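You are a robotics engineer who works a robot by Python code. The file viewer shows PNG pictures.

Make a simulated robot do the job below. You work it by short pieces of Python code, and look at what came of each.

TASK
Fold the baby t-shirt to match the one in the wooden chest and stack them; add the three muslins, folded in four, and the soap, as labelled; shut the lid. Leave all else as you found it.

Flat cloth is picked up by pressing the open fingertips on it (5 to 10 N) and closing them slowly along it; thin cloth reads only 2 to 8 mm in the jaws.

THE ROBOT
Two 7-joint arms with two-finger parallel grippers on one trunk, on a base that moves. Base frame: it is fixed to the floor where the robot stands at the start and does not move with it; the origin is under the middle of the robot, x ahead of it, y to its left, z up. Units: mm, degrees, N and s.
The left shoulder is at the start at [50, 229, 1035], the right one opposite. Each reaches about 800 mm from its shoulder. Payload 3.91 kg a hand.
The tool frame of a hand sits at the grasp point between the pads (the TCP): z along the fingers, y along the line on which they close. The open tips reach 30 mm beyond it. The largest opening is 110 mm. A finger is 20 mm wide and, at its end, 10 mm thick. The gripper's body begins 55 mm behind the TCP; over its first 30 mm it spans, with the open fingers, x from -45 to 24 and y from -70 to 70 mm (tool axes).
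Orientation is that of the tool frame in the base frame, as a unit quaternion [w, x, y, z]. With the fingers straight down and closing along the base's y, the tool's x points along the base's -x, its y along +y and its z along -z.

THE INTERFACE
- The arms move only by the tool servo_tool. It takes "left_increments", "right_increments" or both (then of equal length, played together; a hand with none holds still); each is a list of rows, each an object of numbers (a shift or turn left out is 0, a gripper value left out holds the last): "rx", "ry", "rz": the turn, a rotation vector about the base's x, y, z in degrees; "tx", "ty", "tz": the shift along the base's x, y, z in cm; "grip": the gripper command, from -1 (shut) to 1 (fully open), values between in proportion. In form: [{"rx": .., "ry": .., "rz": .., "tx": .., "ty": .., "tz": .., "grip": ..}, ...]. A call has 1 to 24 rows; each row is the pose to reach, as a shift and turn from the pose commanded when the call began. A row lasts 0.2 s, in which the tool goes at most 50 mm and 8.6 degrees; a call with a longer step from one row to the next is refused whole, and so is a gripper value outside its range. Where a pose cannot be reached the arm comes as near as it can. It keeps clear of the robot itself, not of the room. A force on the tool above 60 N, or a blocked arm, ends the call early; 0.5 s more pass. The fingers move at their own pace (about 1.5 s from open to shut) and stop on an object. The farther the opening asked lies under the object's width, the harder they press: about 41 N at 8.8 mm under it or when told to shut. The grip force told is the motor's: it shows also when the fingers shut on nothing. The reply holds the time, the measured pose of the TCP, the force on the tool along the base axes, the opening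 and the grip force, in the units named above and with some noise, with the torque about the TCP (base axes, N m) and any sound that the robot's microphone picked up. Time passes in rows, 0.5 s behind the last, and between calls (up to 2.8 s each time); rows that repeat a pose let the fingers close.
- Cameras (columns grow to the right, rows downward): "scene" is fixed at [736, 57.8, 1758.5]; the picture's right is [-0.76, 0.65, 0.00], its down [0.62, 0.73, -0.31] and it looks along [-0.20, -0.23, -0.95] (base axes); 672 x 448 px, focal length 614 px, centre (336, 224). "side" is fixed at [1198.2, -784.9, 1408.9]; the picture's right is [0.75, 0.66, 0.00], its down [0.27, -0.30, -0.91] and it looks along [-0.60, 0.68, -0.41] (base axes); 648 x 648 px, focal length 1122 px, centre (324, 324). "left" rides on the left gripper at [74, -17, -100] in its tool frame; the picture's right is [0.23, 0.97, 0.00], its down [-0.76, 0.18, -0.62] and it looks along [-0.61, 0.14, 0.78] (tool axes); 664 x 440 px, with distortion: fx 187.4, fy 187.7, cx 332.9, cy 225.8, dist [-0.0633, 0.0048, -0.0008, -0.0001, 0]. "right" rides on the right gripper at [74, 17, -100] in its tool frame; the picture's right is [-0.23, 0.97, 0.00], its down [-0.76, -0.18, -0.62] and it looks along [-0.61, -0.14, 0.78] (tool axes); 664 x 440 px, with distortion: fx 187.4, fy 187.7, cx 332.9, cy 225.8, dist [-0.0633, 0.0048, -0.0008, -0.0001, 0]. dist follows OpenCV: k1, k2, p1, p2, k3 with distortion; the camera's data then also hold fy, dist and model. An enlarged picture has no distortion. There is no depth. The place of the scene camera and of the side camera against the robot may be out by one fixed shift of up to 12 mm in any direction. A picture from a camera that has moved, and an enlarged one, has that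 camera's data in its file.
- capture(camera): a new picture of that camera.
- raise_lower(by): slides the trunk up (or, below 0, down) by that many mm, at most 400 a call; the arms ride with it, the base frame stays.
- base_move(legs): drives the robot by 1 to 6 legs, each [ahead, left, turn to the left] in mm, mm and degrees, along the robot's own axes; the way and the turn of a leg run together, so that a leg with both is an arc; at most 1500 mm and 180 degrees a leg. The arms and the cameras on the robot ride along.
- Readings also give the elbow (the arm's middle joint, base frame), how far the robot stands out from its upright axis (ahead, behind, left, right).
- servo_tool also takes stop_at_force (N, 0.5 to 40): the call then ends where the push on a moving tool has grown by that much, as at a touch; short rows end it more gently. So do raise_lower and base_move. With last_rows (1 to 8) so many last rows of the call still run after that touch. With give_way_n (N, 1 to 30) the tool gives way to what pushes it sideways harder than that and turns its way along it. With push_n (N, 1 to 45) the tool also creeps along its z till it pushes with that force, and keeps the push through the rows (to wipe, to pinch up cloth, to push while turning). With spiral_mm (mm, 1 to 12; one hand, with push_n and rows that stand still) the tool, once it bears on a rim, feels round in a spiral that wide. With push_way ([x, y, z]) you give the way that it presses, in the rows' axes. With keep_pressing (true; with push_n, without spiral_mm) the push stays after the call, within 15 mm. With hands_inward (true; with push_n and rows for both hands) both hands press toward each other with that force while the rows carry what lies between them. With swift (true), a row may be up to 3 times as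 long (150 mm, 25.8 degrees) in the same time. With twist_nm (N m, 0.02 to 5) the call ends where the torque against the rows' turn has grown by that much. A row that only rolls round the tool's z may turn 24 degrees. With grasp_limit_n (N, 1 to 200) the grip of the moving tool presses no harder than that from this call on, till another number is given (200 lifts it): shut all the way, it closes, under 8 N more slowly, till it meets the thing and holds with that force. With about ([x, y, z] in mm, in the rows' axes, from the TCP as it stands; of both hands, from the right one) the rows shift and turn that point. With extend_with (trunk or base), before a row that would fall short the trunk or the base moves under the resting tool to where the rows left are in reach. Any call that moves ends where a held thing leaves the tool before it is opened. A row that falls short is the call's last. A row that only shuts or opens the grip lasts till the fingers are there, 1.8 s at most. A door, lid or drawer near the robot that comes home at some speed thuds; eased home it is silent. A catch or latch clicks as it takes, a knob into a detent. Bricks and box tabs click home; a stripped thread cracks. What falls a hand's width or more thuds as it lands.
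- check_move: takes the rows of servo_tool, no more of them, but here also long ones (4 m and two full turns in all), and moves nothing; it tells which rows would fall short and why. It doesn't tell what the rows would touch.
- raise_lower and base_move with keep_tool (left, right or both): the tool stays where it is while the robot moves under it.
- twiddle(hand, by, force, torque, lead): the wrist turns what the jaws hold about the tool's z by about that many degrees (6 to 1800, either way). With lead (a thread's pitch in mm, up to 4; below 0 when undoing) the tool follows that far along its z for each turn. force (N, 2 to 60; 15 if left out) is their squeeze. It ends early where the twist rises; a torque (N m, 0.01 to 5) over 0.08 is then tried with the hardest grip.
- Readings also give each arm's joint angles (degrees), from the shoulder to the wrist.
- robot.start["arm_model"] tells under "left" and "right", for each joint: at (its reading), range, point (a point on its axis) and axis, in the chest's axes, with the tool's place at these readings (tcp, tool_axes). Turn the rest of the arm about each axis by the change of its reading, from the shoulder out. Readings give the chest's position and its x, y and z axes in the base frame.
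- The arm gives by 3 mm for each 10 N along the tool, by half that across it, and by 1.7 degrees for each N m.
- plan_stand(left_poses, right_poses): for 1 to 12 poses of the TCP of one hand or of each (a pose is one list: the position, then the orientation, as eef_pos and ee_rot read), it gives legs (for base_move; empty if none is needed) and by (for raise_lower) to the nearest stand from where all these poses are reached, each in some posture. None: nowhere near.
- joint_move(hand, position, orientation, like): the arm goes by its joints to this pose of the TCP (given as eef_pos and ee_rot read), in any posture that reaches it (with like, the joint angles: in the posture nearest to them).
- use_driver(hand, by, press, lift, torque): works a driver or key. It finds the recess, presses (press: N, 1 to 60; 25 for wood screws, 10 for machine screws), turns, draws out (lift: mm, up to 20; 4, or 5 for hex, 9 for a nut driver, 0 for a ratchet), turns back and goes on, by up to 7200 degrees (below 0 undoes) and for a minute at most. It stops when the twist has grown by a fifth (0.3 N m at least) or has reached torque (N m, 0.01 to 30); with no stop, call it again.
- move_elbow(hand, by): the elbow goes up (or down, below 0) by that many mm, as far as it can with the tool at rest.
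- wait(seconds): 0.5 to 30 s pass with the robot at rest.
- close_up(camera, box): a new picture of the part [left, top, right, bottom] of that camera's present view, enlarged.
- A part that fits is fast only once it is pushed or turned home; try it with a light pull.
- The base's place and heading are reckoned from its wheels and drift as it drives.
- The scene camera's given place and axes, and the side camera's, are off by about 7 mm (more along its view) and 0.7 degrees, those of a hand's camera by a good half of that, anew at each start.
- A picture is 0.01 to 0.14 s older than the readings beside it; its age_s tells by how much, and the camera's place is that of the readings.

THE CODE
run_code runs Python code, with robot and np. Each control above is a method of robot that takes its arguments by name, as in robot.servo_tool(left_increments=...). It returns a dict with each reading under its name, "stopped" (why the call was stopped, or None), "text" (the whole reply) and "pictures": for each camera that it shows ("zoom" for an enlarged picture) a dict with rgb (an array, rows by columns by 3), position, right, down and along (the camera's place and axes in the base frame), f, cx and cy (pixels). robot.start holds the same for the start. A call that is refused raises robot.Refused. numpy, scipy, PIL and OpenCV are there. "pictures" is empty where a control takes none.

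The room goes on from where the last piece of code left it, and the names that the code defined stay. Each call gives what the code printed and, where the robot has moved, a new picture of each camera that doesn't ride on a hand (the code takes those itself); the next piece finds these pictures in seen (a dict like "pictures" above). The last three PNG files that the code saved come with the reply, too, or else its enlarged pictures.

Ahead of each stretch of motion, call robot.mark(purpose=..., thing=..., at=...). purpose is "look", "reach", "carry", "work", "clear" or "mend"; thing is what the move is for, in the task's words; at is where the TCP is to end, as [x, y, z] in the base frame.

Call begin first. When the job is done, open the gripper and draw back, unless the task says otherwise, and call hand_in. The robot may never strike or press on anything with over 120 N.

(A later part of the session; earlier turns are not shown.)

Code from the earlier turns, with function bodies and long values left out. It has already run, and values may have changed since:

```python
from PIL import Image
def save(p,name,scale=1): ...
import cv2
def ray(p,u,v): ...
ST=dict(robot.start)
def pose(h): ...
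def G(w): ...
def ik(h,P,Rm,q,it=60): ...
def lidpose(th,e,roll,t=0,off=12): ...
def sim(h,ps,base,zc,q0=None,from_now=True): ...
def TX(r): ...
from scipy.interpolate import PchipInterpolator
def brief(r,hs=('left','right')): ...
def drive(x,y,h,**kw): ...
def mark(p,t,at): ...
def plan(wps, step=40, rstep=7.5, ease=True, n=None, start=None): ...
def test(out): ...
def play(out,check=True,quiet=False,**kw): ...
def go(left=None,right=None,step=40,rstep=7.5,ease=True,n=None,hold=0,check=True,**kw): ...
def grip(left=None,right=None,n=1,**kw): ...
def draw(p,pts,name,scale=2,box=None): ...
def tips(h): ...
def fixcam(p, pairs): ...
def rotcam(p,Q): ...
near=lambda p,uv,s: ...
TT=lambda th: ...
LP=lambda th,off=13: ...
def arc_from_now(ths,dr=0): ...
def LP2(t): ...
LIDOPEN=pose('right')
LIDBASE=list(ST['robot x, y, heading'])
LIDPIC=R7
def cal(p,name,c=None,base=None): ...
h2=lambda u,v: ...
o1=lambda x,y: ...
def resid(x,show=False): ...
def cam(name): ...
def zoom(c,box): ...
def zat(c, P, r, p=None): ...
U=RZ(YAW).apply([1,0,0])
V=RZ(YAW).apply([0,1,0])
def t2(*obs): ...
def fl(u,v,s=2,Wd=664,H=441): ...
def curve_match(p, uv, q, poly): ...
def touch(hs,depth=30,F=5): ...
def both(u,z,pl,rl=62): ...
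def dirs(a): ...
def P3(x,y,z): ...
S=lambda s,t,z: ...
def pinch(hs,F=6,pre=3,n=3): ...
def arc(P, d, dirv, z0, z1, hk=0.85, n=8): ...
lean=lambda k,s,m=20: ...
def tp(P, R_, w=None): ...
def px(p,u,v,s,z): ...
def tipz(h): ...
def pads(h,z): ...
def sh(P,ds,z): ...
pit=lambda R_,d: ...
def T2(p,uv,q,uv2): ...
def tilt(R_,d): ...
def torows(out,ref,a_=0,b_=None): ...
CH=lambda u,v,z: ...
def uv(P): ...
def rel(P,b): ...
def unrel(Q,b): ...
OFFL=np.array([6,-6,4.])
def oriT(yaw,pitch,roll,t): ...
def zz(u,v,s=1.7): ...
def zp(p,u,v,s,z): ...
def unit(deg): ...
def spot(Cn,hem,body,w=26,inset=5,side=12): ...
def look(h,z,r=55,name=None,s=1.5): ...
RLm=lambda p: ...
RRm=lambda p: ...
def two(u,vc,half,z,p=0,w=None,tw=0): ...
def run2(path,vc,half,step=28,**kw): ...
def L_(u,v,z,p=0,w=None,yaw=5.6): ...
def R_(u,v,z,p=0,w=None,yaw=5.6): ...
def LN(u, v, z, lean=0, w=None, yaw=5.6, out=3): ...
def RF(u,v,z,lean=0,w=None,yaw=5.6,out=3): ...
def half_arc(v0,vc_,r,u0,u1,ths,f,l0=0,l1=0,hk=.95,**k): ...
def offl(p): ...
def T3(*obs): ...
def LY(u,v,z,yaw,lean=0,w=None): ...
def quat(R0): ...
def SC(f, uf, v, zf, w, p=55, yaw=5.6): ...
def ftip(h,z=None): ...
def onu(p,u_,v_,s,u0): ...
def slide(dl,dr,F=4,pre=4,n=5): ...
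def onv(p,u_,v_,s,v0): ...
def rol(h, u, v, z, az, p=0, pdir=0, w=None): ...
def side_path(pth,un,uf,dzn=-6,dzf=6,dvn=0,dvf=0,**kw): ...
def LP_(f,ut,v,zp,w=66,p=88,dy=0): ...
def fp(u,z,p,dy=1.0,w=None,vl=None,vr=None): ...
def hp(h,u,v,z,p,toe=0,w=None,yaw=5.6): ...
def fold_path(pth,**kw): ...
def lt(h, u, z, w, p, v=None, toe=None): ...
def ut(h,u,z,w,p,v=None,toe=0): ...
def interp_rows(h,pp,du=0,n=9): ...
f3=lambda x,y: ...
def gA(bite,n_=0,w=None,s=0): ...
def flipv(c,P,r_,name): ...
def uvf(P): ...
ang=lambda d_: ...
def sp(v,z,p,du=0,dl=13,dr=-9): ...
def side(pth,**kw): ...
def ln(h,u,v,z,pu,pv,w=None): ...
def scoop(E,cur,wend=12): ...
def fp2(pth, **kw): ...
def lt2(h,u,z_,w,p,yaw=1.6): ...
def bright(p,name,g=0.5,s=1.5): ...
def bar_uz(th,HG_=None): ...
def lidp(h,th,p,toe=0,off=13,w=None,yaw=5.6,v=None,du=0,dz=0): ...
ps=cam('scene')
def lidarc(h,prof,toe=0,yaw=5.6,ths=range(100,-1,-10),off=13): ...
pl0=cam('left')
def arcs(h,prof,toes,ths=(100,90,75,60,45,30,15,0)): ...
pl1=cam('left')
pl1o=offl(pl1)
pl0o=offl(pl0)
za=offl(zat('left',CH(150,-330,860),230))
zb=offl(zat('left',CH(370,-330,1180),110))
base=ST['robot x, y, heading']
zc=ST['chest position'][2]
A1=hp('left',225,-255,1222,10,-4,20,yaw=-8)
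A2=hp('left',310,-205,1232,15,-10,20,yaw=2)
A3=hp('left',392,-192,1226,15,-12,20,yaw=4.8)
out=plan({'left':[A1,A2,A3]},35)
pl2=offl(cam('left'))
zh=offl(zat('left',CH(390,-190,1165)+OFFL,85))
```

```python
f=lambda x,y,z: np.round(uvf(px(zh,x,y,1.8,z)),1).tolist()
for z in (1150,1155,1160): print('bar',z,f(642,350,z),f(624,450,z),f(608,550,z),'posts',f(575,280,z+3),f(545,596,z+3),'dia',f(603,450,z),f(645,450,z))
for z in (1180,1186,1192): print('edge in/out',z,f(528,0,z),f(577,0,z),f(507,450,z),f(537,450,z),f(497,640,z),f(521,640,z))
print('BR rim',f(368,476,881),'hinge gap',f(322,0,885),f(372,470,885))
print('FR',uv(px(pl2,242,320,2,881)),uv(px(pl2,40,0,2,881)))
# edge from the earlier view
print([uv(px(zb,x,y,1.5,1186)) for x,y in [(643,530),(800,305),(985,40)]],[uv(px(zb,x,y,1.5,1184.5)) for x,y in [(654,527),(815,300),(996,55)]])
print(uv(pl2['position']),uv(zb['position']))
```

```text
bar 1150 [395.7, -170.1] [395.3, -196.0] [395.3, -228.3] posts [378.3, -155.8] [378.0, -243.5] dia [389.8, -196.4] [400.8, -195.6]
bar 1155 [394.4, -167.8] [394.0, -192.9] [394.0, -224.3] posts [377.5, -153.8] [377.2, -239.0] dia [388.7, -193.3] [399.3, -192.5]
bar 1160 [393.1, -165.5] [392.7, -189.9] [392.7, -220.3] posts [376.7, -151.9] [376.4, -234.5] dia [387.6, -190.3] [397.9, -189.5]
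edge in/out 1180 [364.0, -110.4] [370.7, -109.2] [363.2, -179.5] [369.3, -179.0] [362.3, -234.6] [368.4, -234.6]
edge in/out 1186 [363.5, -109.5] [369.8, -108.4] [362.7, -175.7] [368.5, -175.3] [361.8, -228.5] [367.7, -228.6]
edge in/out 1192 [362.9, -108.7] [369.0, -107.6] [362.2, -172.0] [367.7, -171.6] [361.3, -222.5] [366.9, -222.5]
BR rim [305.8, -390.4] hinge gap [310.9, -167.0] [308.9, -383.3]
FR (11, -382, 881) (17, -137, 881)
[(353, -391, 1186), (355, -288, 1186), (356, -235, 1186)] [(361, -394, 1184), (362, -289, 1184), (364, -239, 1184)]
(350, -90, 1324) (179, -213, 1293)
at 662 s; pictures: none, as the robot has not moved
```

```python
P_,R_=pose('left');P_=P_-OFFL
def toolpt(p,x,y,s,xt):
    o,d=ray(p,*zz(x,y,s));o=R_.inv().apply(o-P_);d=R_.inv().apply(d);return (o+d*(xt-o[0])/d[0]).round(1)
for x,y in [(572,583),(627,588),(562,625),(552,659),(528,662),(510,730),(494,790),(612,790)]:
    print((x,y),toolpt(zh,x,y,1.8,10))
for x,y in [(588,422),(564,523),(552,526),(622,540)]: print((x,y),toolpt(pl2,x,y,2,10))
for x,y in [(757,615),(790,628),(812,700),(835,712),(845,790)]: print((x,y),toolpt(zh,x,y,1.8,10))
```

```text
(572, 583) [ 10.  -21.3  30.4]
(627, 588) [ 10.  -11.3  32.7]
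(562, 625) [ 10.  -21.3  15.5]
(552, 659) [ 10.  -21.6   5. ]
(528, 662) [ 10. -25.   3.]
(510, 730) [ 10.  -24.8 -13.6]
(494, 790) [ 10.  -24.7 -25.5]
(612, 790) [ 10.  -10.3 -22.1]
(588, 422) [ 10.  -25.5   3.3]
(564, 523) [ 10.  -24.4 -37.7]
(552, 526) [ 10.  -26.8 -39.1]
(622, 540) [ 10.  -11.  -40.1]
(757, 615) [10.  13.8 32.4]
(790, 628) [10.  20.1 29.9]
(812, 700) [10.  21.2  7.1]
(835, 712) [10.  24.8  4.9]
(845, 790) [ 10.   23.  -14.2]
at 662 s; pictures: none, as the robot has not moved
```

```python
HG=np.array([310.,885.]);VB=-197.
d=np.array([394.5,1153])-HG;c,s=np.cos(np.radians(100)),np.sin(np.radians(100))
BR=np.array([c*d[0]-s*d[1],s*d[0]+c*d[1]]);print(BR,bar_uz(100),bar_uz(0))
YW=4.7
for p,toe in [(2,-16),(4,-16),(4,-14),(5,-14),(6,-12)]:
    L=[hp('left',396,-194,1196,max(p,9),toe,20,yaw=YW),hp('left',397,-197,1168,p,toe,20,yaw=YW),lidp('left',100,p,toe,13,20,YW,du=2.5)]
    print(p,toe,test(plan({'left':L},15))[:200],[int(o[2][3]) for o in sim('left',[l[:2] for l in L],base,zc)])
def arc(ths,p0=5,t0=-14,w=None):
    return [lidp('left',t,np.interp(t,[0,25,40,55,85,100],[42,24,13,8,8,p0]),np.interp(t,[0,100],[0,t0]),13,w,YW) for t in ths]
print(test(plan({'left':L+arc(range(95,-1,-5))},30)))
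```

```text
[-278.60174882   36.67854351] [ 394.5 1153. ] [ 31.39825118 921.67854351]
2 -16 left hand would fall short: row 5 (row 5: the arm is stretched; short by 4.0 mm and 1.0 degrees; another posture of the arm reaches the last pose; with extend_with the robot looks for a place from whi [33, 4, 4]
4 -16 every row is in reach [33, 16, 21]
4 -14 every row is in reach [31, 7, 17]
5 -14 every row is in reach [31, 19, 23]
6 -12 every row is in reach [29, 21, 24]
every row is in reach
at 662 s; pictures: scene, side
```

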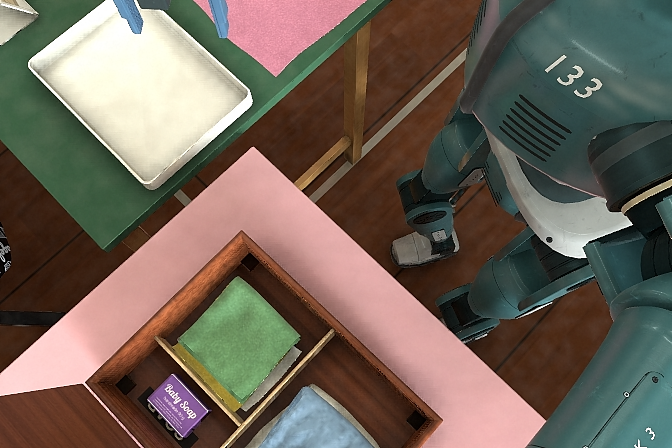

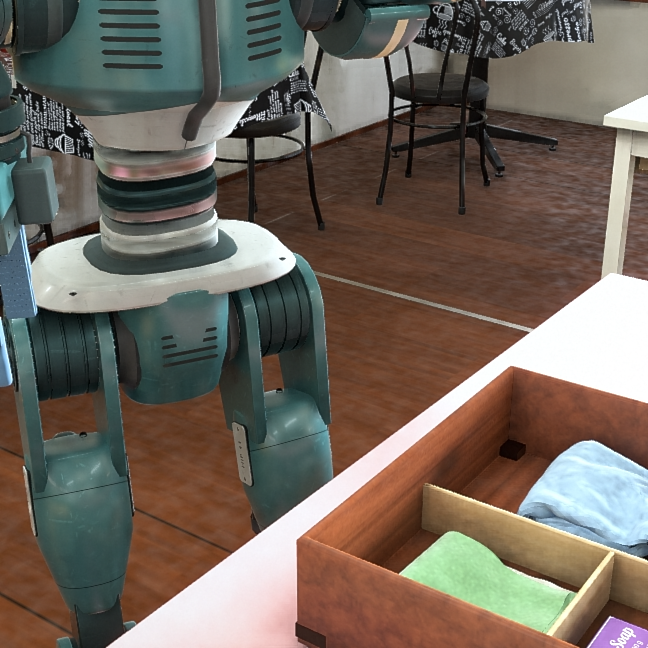

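```python
G1=lidp('left',100,5,-15,13,20,YW,du=2.5)
mark('reach','lid',G1[0])
r=go(left=[hp('left',395,-195,1198,9.5,-14,20,yaw=YW),hp('left',395.5,-198,1169,5.5,-15,20,yaw=YW)],step=14,rstep=3,stop_at_force=5)
z3=offl(zat('left',CH(388,-197,1165)+OFFL,55))
draw(z3,[CH(394.5,-197+d,1153) for d in (-25,0,25)]+[CH(369,-197+d,1183) for d in (-25,0,25)],'b.png',1.8)
print(np.round(uvf(tipz('left')-OFFL),1),tipz('left')[2]-34)
```

```text
t=664.6 stopped=None base=[298.2, -14.1, -24.6] chestz=1274
  left pos=[1041.2, 2.0, 1201.9] w=20.2 gf=0.1 F=[0.3, 0.6, 0.1] q=[97, 25, -72, 27, 84, -92, -59]
  left joints allow a turn about the tool's z of: [110.0, -230.0] | stops so far: 2
[ 395.2 -198.2] 1169.110928712616
at 665 s; pictures: scene, side, b.png
```

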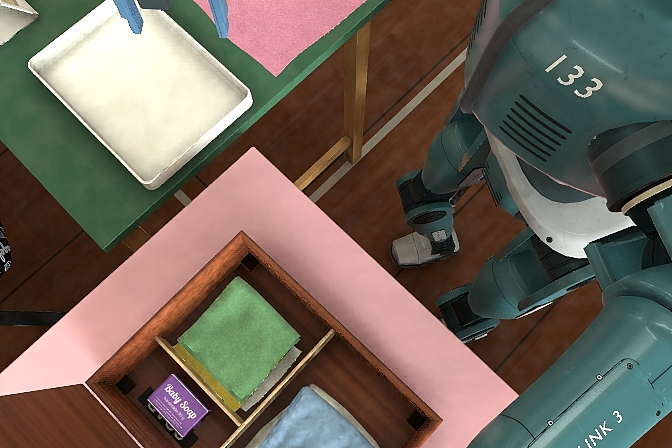

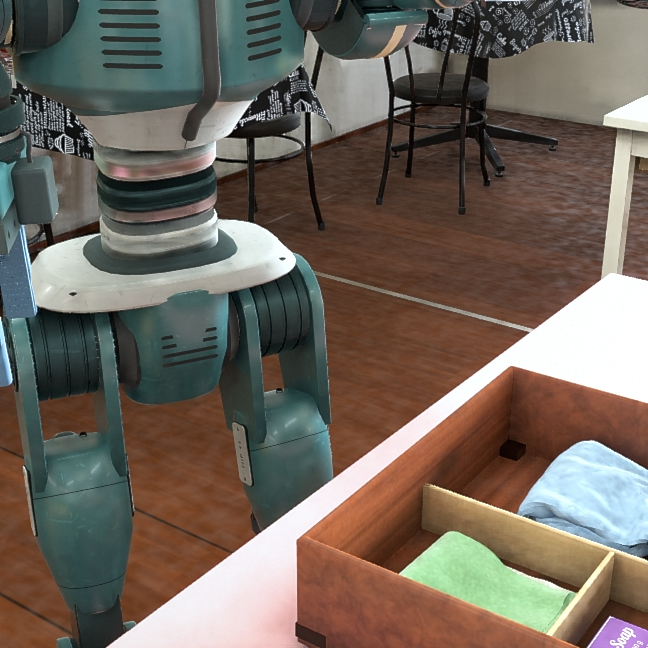

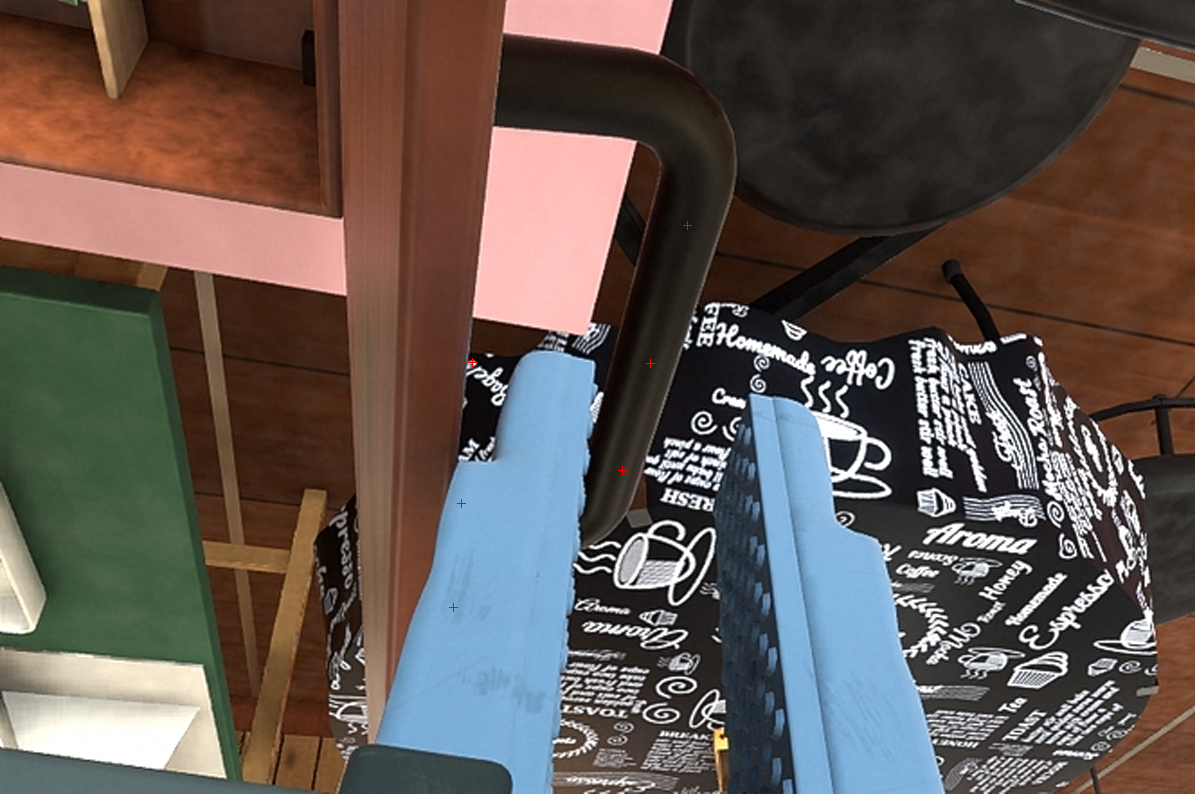

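```python
P_,R_=pose('left');P_=P_-OFFL
def tl(x,y,z): return R_.inv().apply(px(z3,x,y,1.8,z)-P_).round(1)
for z in (1150,1153,1156): print('bar',z,tl(619,350,z),tl(680,350,z),np.round(uvf(px(z3,649,350,1.8,z)),1),'post',np.round(uvf(px(z3,560,85,1.8,z+2)),1))
for z in (1180,1183,1186): print('edge',z,tl(469,380,z),tl(462,450,z),np.round(uvf(px(z3,469,380,1.8,z)),1))
for x,y in [(458,462),(497,460),(592,365),(586,450),(752,400)]: print(toolpt(z3,x,y,1.8,10))
```

```text
bar 1150 [ 5.  -7.1 47.8] [ 6.9  1.9 48.2] [ 394.4 -197.3] post [ 375.9 -156.5]
bar 1153 [ 6.9 -7.3 44.2] [ 8.7  1.5 44.5] [ 393.8 -194.5] post [ 375.7 -154.8]
bar 1156 [ 8.7 -7.6 40.5] [10.5  1.  40.9] [ 393.2 -191.8] post [ 375.6 -153. ]
edge 1180 [ 15.8 -25.5  11.7] [  3.9 -25.6  15. ] [ 368.7 -177.9]
edge 1183 [ 17.9 -25.2   8.1] [  6.4 -25.3  11.2] [ 368.8 -174.9]
edge 1186 [ 20.1 -24.9   4.4] [  9.  -24.9   7.4] [ 368.9 -171.8]
[ 10.  -24.9   3.4]
[ 10.  -20.7   5.2]
[ 10.  -11.3  32.1]
[ 10.  -10.8  10.8]
[10.  11.3 31.3]
at 665 s; pictures: none, as the robot has not moved
```

```python
P_,R_=pose('left');ey=R_.apply([0,1,0]);ez=R_.apply([0,0,1]);print(ey@U)
T1=P_+5*ez+1.8*ey;T2=P_+33*ez+1.8*ey
print(T2-G1[0])
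r=go(left=[(T1,R_,20),(T2,R_,20)],step=5,ease=False,stop_at_force=4)
z4=offl(zat('left',CH(388,-197,1165)+OFFL,50));save(z4,'a.png',1.5)
if not r['stopped']:
    r=grip(left=0,grasp_limit_n=9)
    z5=offl(zat('left',CH(388,-197,1165)+OFFL,50));save(z5,'b.png',1.5)
```

```text
0.9952982703561825
[ 1.85514663 -5.23791654  0.8963748 ]
t=666.1 stopped=stopped in row 5 (left hand): the force on the tool changed by as much as was asked; the commanded pose now lies on the row's line, as far along as the tool got base=[298.2, -14.1, -24.6] chestz=1274
  left pos=[1045.3, -1.2, 1189.5] w=20.2 gf=0.1 F=[-0.1, 0.7, 0.1] q=[96, 23, -71, 24, 83, -91, -60]
  left joints allow a turn about the tool's z of: [110.0, -230.0] | stops so far: 2 | stopped in row 5 (left hand): the force on the tool changed by as much as was asked; the commanded pose now lies on the row's line, as far along as the tool got
at 666 s; pictures: scene, side, a.png
```

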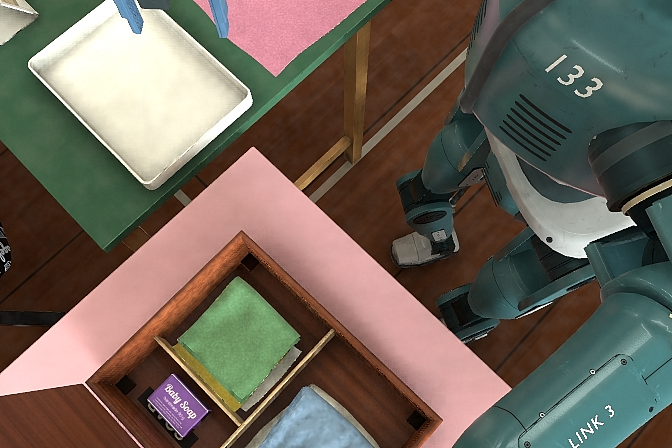

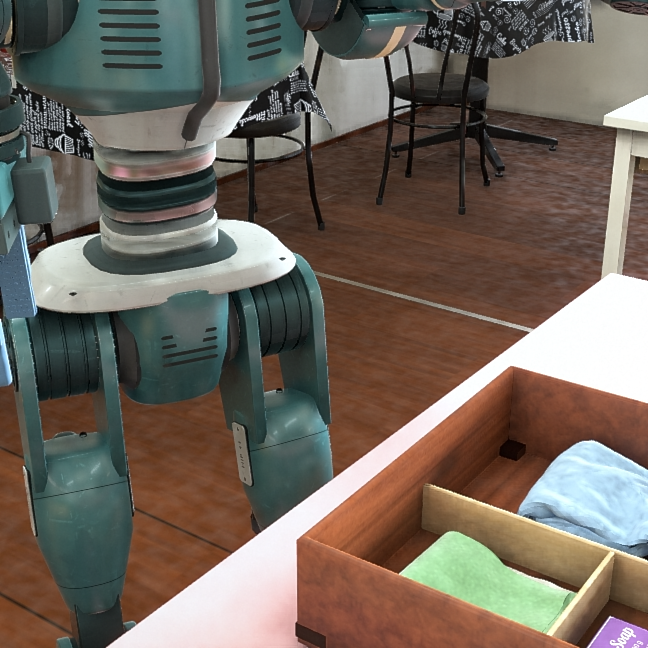

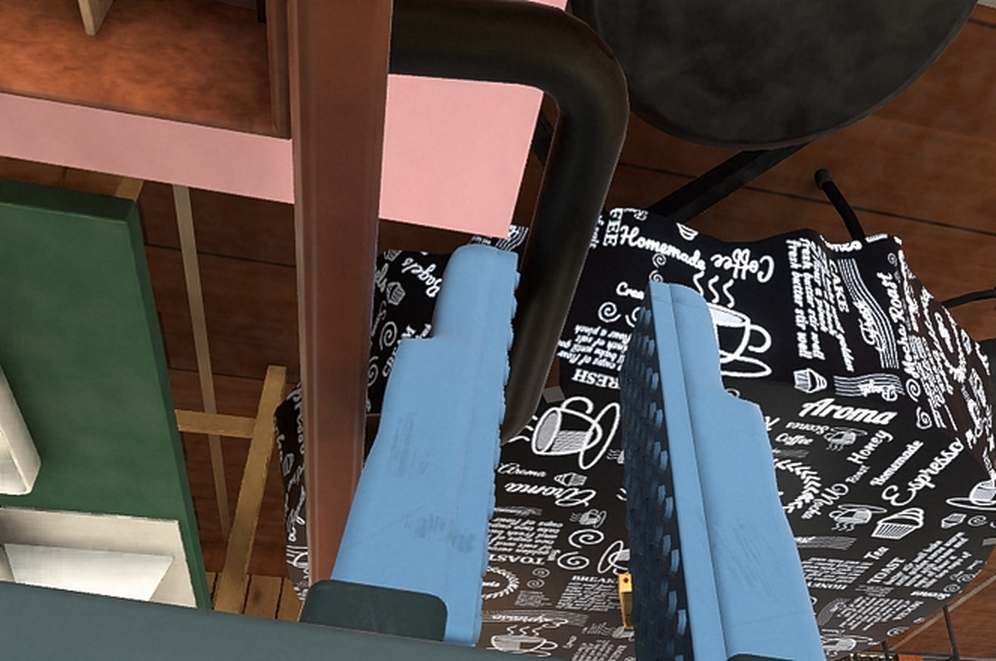

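```python
P_,R_=pose('left');P_=P_-OFFL
def tl(x,y,z): return R_.inv().apply(px(z4,x,y,1.5,z)-P_).round(1)
for z in (1153,): print('bar',tl(531,240,z),tl(591,240,z),np.round(uvf(px(z4,561,240,1.5,z)),1))
for z in (1183,): print('edge',tl(372,320,z),tl(366,400,z),np.round(uvf(px(z4,372,320,1.5,z)),1))
for x,y in [(402,340),(518,255),(512,350)]: print(toolpt(z4,x,y,1.5,10))
print(R_.inv().apply(T2-pose('left')[0]))
```

```text
bar [14.9 -9.5 28.8] [16.7 -0.5 29.2] [ 394.4 -186.2]
edge [ 17.6 -27.8  -5. ] [  2.2 -28.1  -0.8] [ 368.8 -175.2]
[ 10.  -24.7   3.1]
[ 10.  -10.8  32.5]
[ 10.  -10.2   5.5]
[ 0.02167954 -0.75974648 19.80571611]
at 666 s; pictures: none, as the robot has not moved
```

```python
P_,R_=pose('left');ey=R_.apply([0,1,0]);ez=R_.apply([0,0,1])
T1=P_+1*ez-1.6*ey;T2=P_+20*ez-1.6*ey
r=go(left=[(T1,R_,20),(T2,R_,20)],step=4,ease=False,stop_at_force=6)
z4=offl(zat('left',CH(388,-197,1165)+OFFL,50));save(z4,'a.png',1.5)
if not r['stopped']:
    r=grip(left=0,grasp_limit_n=9)
    z5=offl(zat('left',CH(388,-197,1165)+OFFL,50));save(z5,'b.png',1.5)
```

```text
t=667.8 stopped=None base=[298.3, -14.1, -24.6] chestz=1274
  left pos=[1046.7, -6.3, 1169.6] w=20.2 gf=0.0 F=[0.0, 0.5, 0.2] q=[94, 23, -71, 25, 83, -89, -60]
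  left joints allow a turn about the tool's z of: [110.0, -230.0] | stops so far: 2
t=668.9 stopped=None base=[298.2, -14.1, -24.6] chestz=1274
  left pos=[1044.3, -7.3, 1169.3] w=10.3 gf=7.6 F=[-6.2, 1.0, 0.0] q=[94, 23, -71, 25, 83, -89, -60]
  left joints allow a turn about the tool's z of: [110.0, -230.0] | stops so far: 2
at 669 s; pictures: scene, side, a.png, b.png
```

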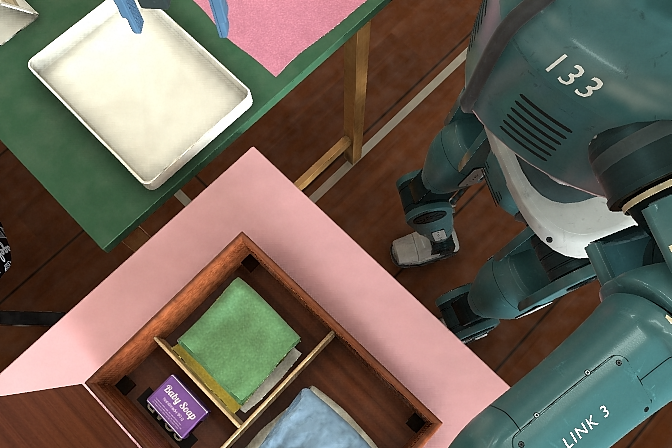

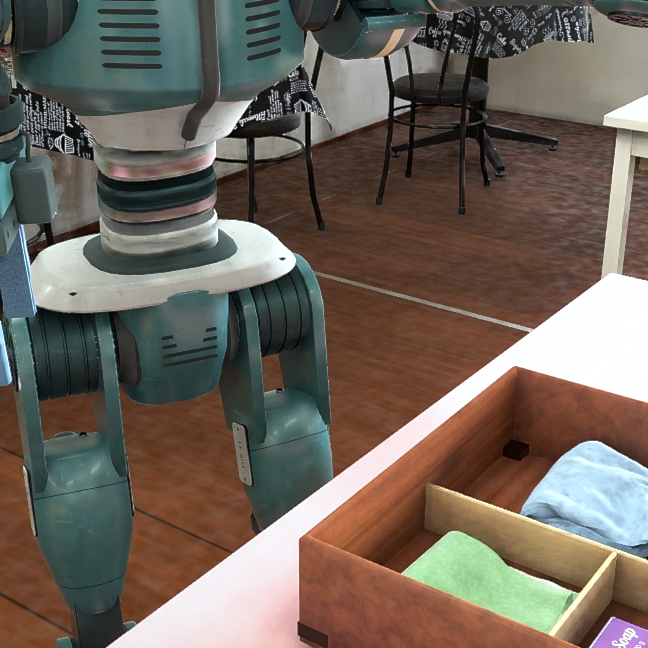

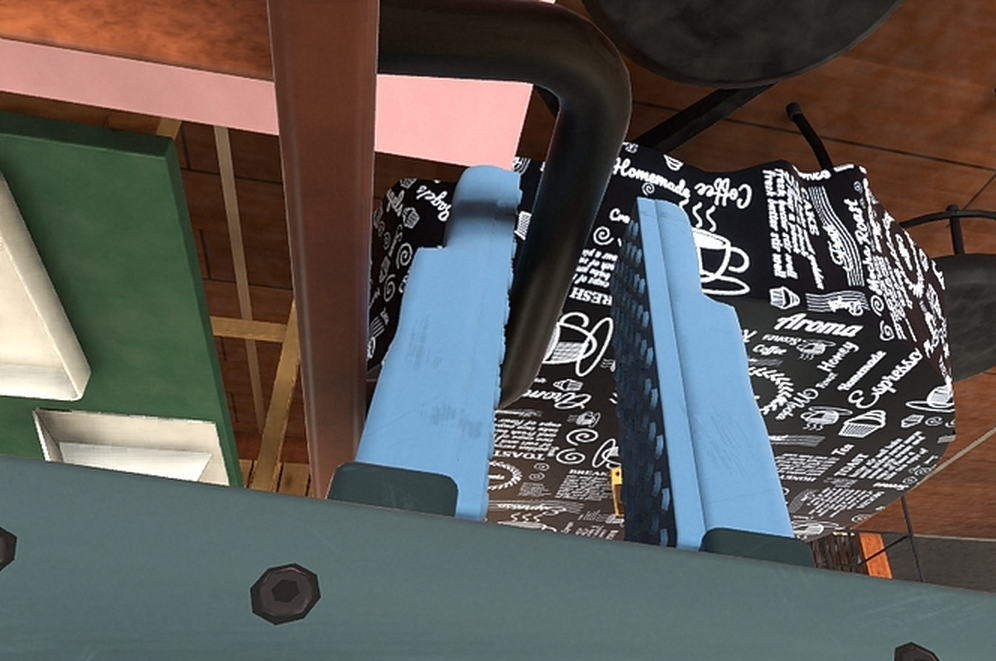

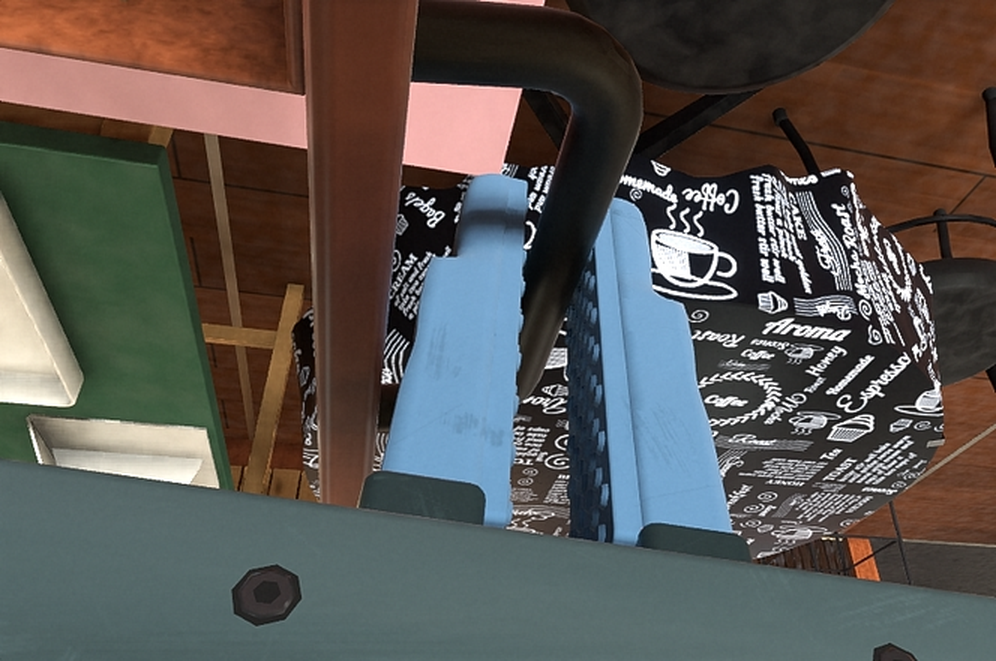

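```python
p0=cal(robot.start['pictures']['scene'],'scene');p1=cam('scene')
s0=cal(robot.start['pictures']['side'],'side');s1=cam('side')
def crop(p,box,s): return cv2.resize(np.asarray(p['rgb']).astype('uint8')[box[1]:box[3],box[0]:box[2]],None,fx=s,fy=s,interpolation=cv2.INTER_CUBIC)
Image.fromarray(np.vstack([crop(p0,(70,220,460,448),3),crop(p1,(70,220,460,448),3)])).save('a.png')
Image.fromarray(np.vstack([crop(s0,(280,340,648,648),2.3),crop(s1,(280,340,648,648),2.3)])).save('b.png')
print(type(LIDPIC),LIDOPEN if not isinstance(LIDOPEN,dict) else 'dict',LIDBASE)
```

```text
<class 'dict'> (array([1025.9,   11.2, 1168.1]), Rotation.from_matrix(array([[-0.1021432 ,  0.98205118,  0.15856305],
                            [ 0.99476822,  0.10056157,  0.01798781],
                            [ 0.0017196 ,  0.15957082, -0.98718499]]))) [307.5, 162.8, 18.6]
at 669 s; pictures: a.png, b.png
```

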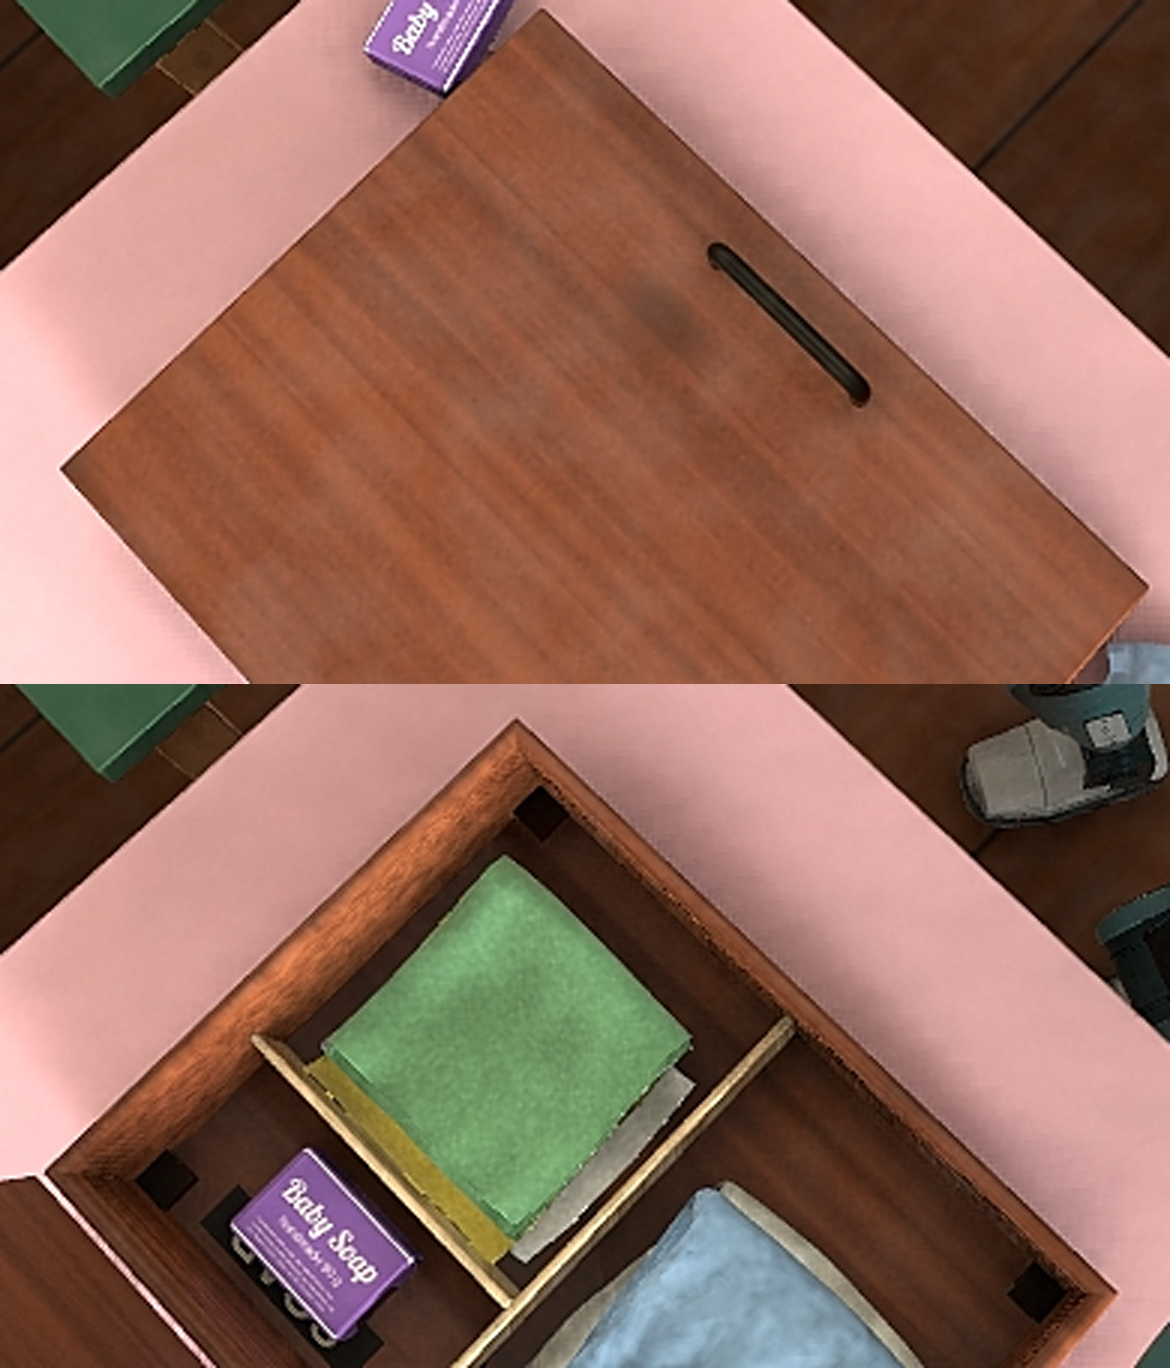

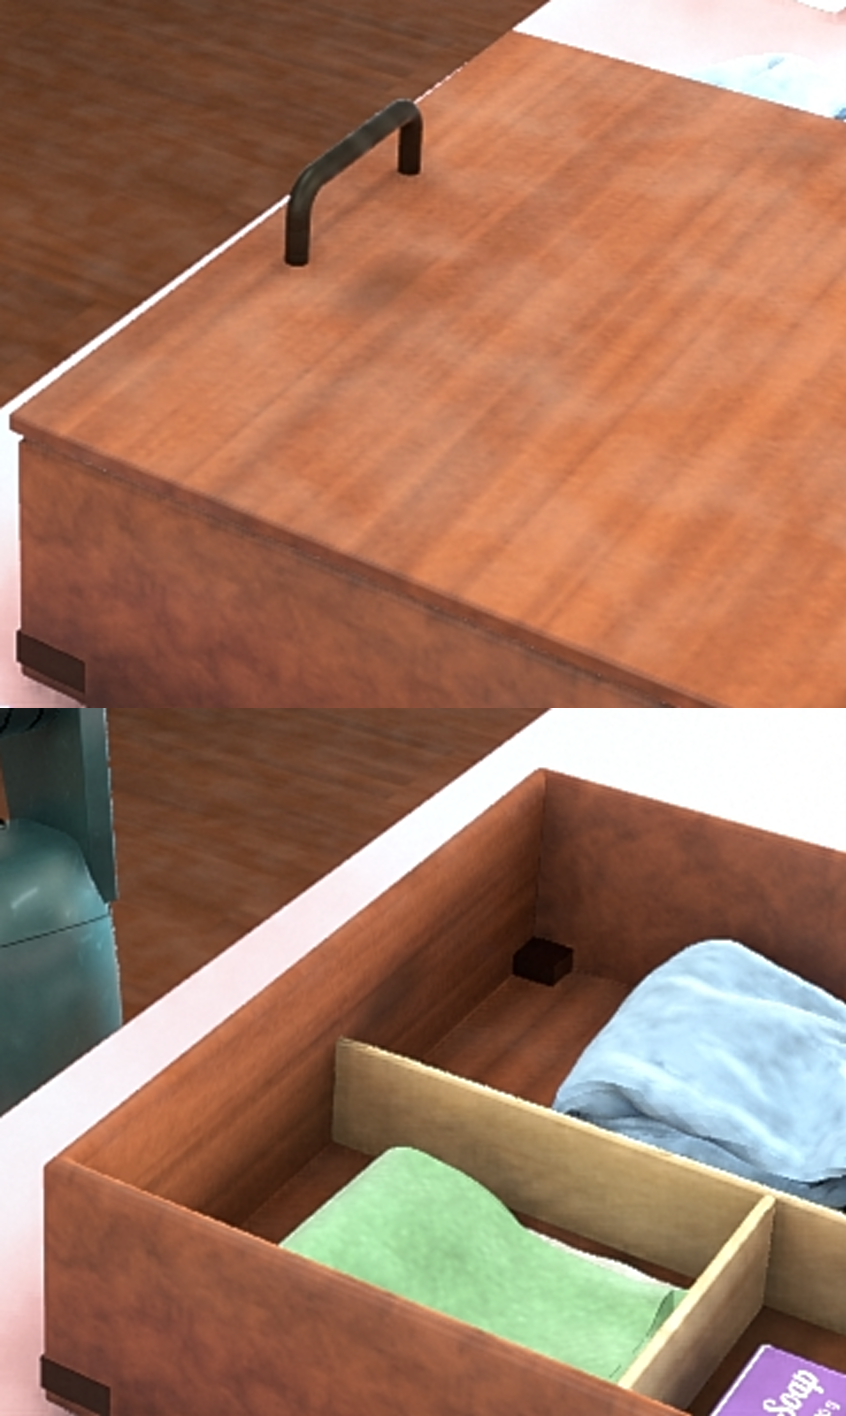

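```python
P_,R_=pose('left');B=P_+13*R_.apply([0,0,1])-OFFL;bu,bv=uvf(B);print(bu,bv,B[2])
b0=np.array([bu-0.5,B[2]]);b1=np.array([35.3,B[2]-229.])
ch=b0-b1;L_=np.linalg.norm(ch);nrm=np.array([ch[1],-ch[0]])/L_
HG=(b0+b1)/2+nrm*L_/2/np.tan(np.radians(50.2));BR=b1-HG;print(HG,BR,bar_uz(100.4))
def LA(t,du=0,dz=0,w=None):
    p=float(PchipInterpolator([-3,0,25,40,55,85,101],[43,42,24,13,8,7,5.5])(t))
    return lidp('left',t,p,np.interp(t,[0,100],[0,-15]),13,w,YW,v=bv+(b0[0]-bar_uz(t)[0])*0.014,du=du,dz=dz)
print(LA(100.4)[0]-P_)
print(test(plan({'left':[LA(t) for t in range(95,-1,-5)]},30)))
mark('work','lid',LA(0)[0])
r=go(left=[LA(t) for t in range(95,49,-5)],step=20)
save(cam('left'),'a.png',1.5)
```

```text
395.7829169093973 -203.15989667971652 1152.7978984455294
[310.68926192 888.33466893] [-275.38926192   35.46322952] [ 395.28291691 1152.79789845]
[-0.56883092 -0.06395556 -0.00433101]
every row is in reach
t=672.2 stopped=None base=[298.3, -14.1, -24.6] chestz=1273
  left pos=[811.3, -27.0, 1139.8] w=10.3 gf=7.9 F=[-1.6, 1.9, 0.2] q=[84, 49, -73, 109, 82, -95, -3]
  left joints allow a turn about the tool's z of: [170.0, -170.0] | stops so far: 2
at 672 s; pictures: scene, side, a.png
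```

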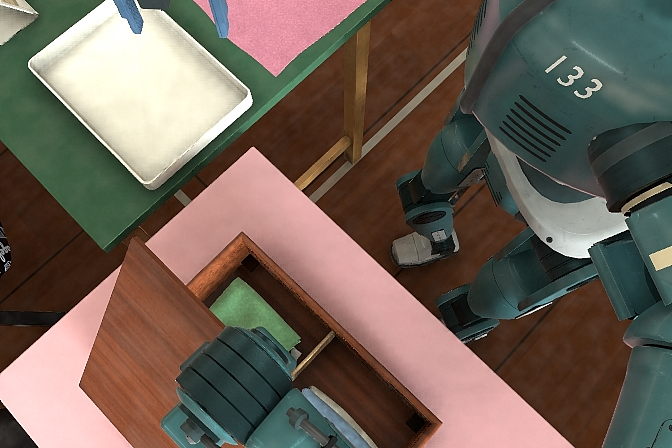

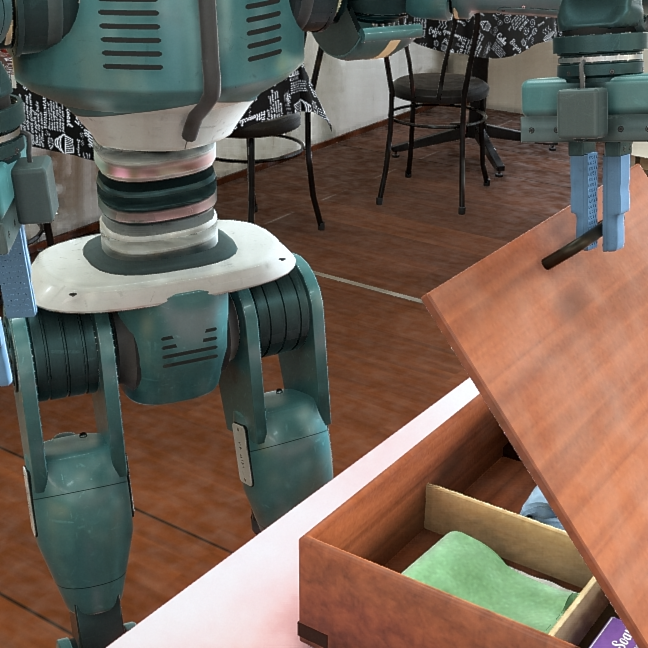

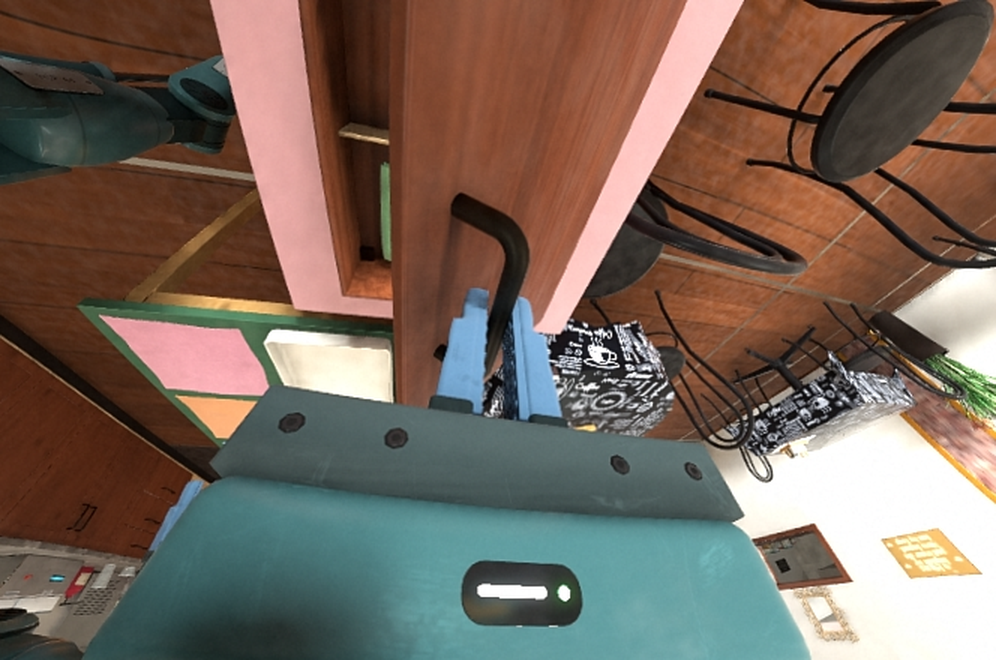

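```python
zs=zoom('side',[540,140,648,290]);save(zs,'b.png',1.0)
r=go(left=[LA(t) for t in (45,40,35,30,25,20,15,10,6,3.5)],step=18,rstep=4)
save(cam('left'),'a.png',1.5)
zs2=zoom('side',[280,280,560,560]);save(zs2,'c.png',1.3)
```

```text
t=675.4 stopped=None base=[298.3, -14.1, -24.6] chestz=1274
  left pos=[680.7, -41.6, 954.0] w=10.1 gf=7.0 F=[-0.5, 4.1, -1.5] q=[65, 30, -106, 127, 25, -109, 39]
  left joints allow a turn about the tool's z of: [250.0, -200.0] | stops so far: 2
at 675 s; pictures: scene, side, b.png, a.png, c.png
```

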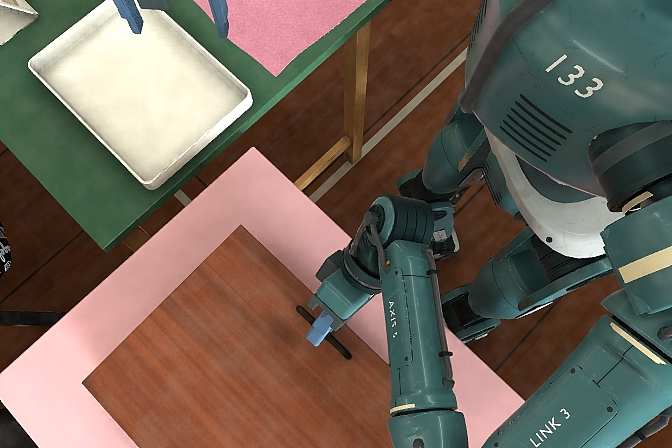

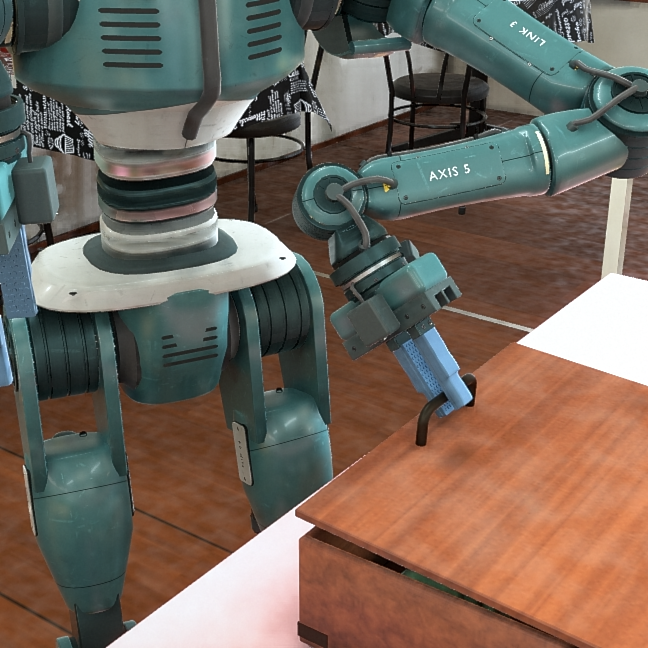

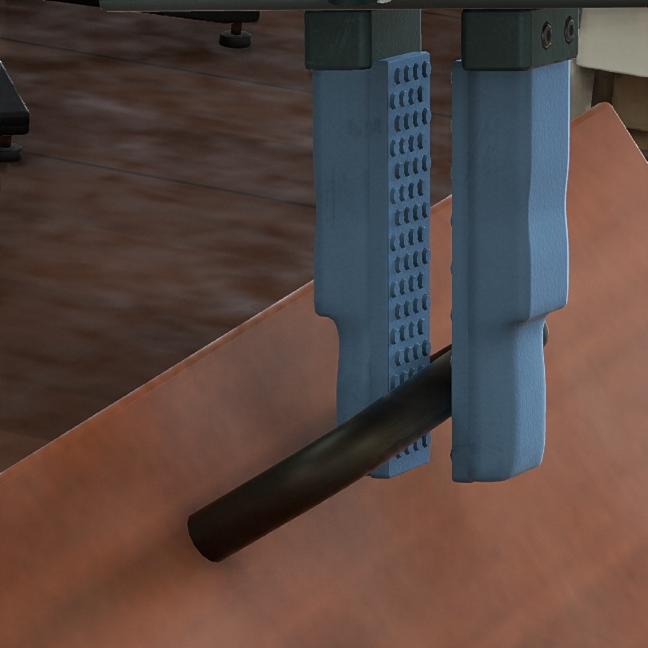

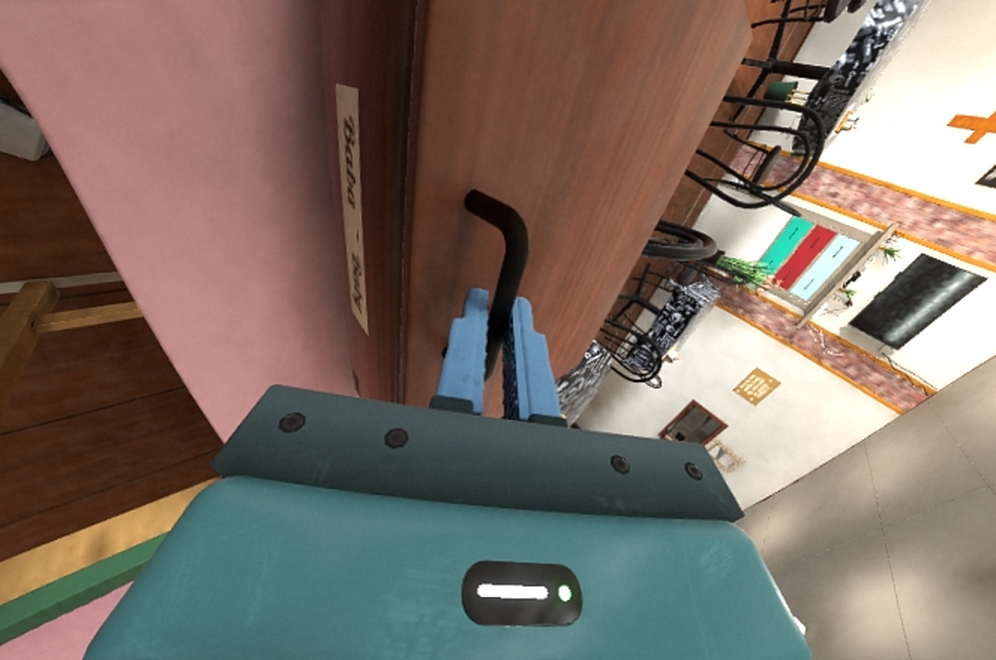

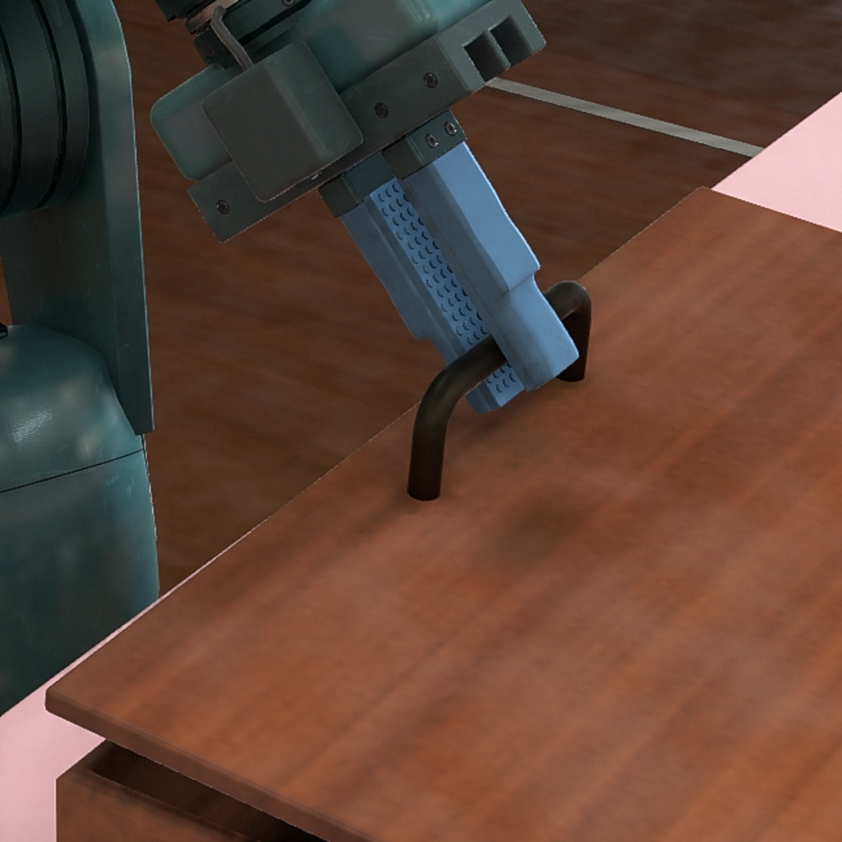

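```python
def LB(t):
    a=LA(t);return (a[0]+1.5*V,a[1],None)
r=go(left=[LB(2),LB(0.5),LB(-1.6)],step=3,ease=False,stop_at_force=4.5)
P_,R_=pose('left');B=P_+13*R_.apply([0,0,1])-OFFL;print(uvf(B),B[2])
zs2=zoom('side',[280,330,598,648]);save(zs2,'c.png',1.3)
```

```text
t=677.5 stopped=stopped in row 8 (left hand): the force on the tool changed by as much as was asked; the commanded pose now lies on the row's line, as far along as the tool got base=[298.3, -14.1, -24.6] chestz=1273
  left pos=[677.9, -41.6, 938.2] w=10.1 gf=7.0 F=[-0.2, -2.6, -0.5] q=[64, 28, -109, 125, 22, -108, 41]
  left joints allow a turn about the tool's z of: [250.0, -200.0] | stops so far: 2 | stopped in row 8 (left hand): the force on the tool changed by as much as was asked; the commanded pose now lies on the row's line, as far along as the tool got
[  35.40651791 -198.39096374] 924.5570152577972
at 677 s; pictures: scene, side, c.png
```

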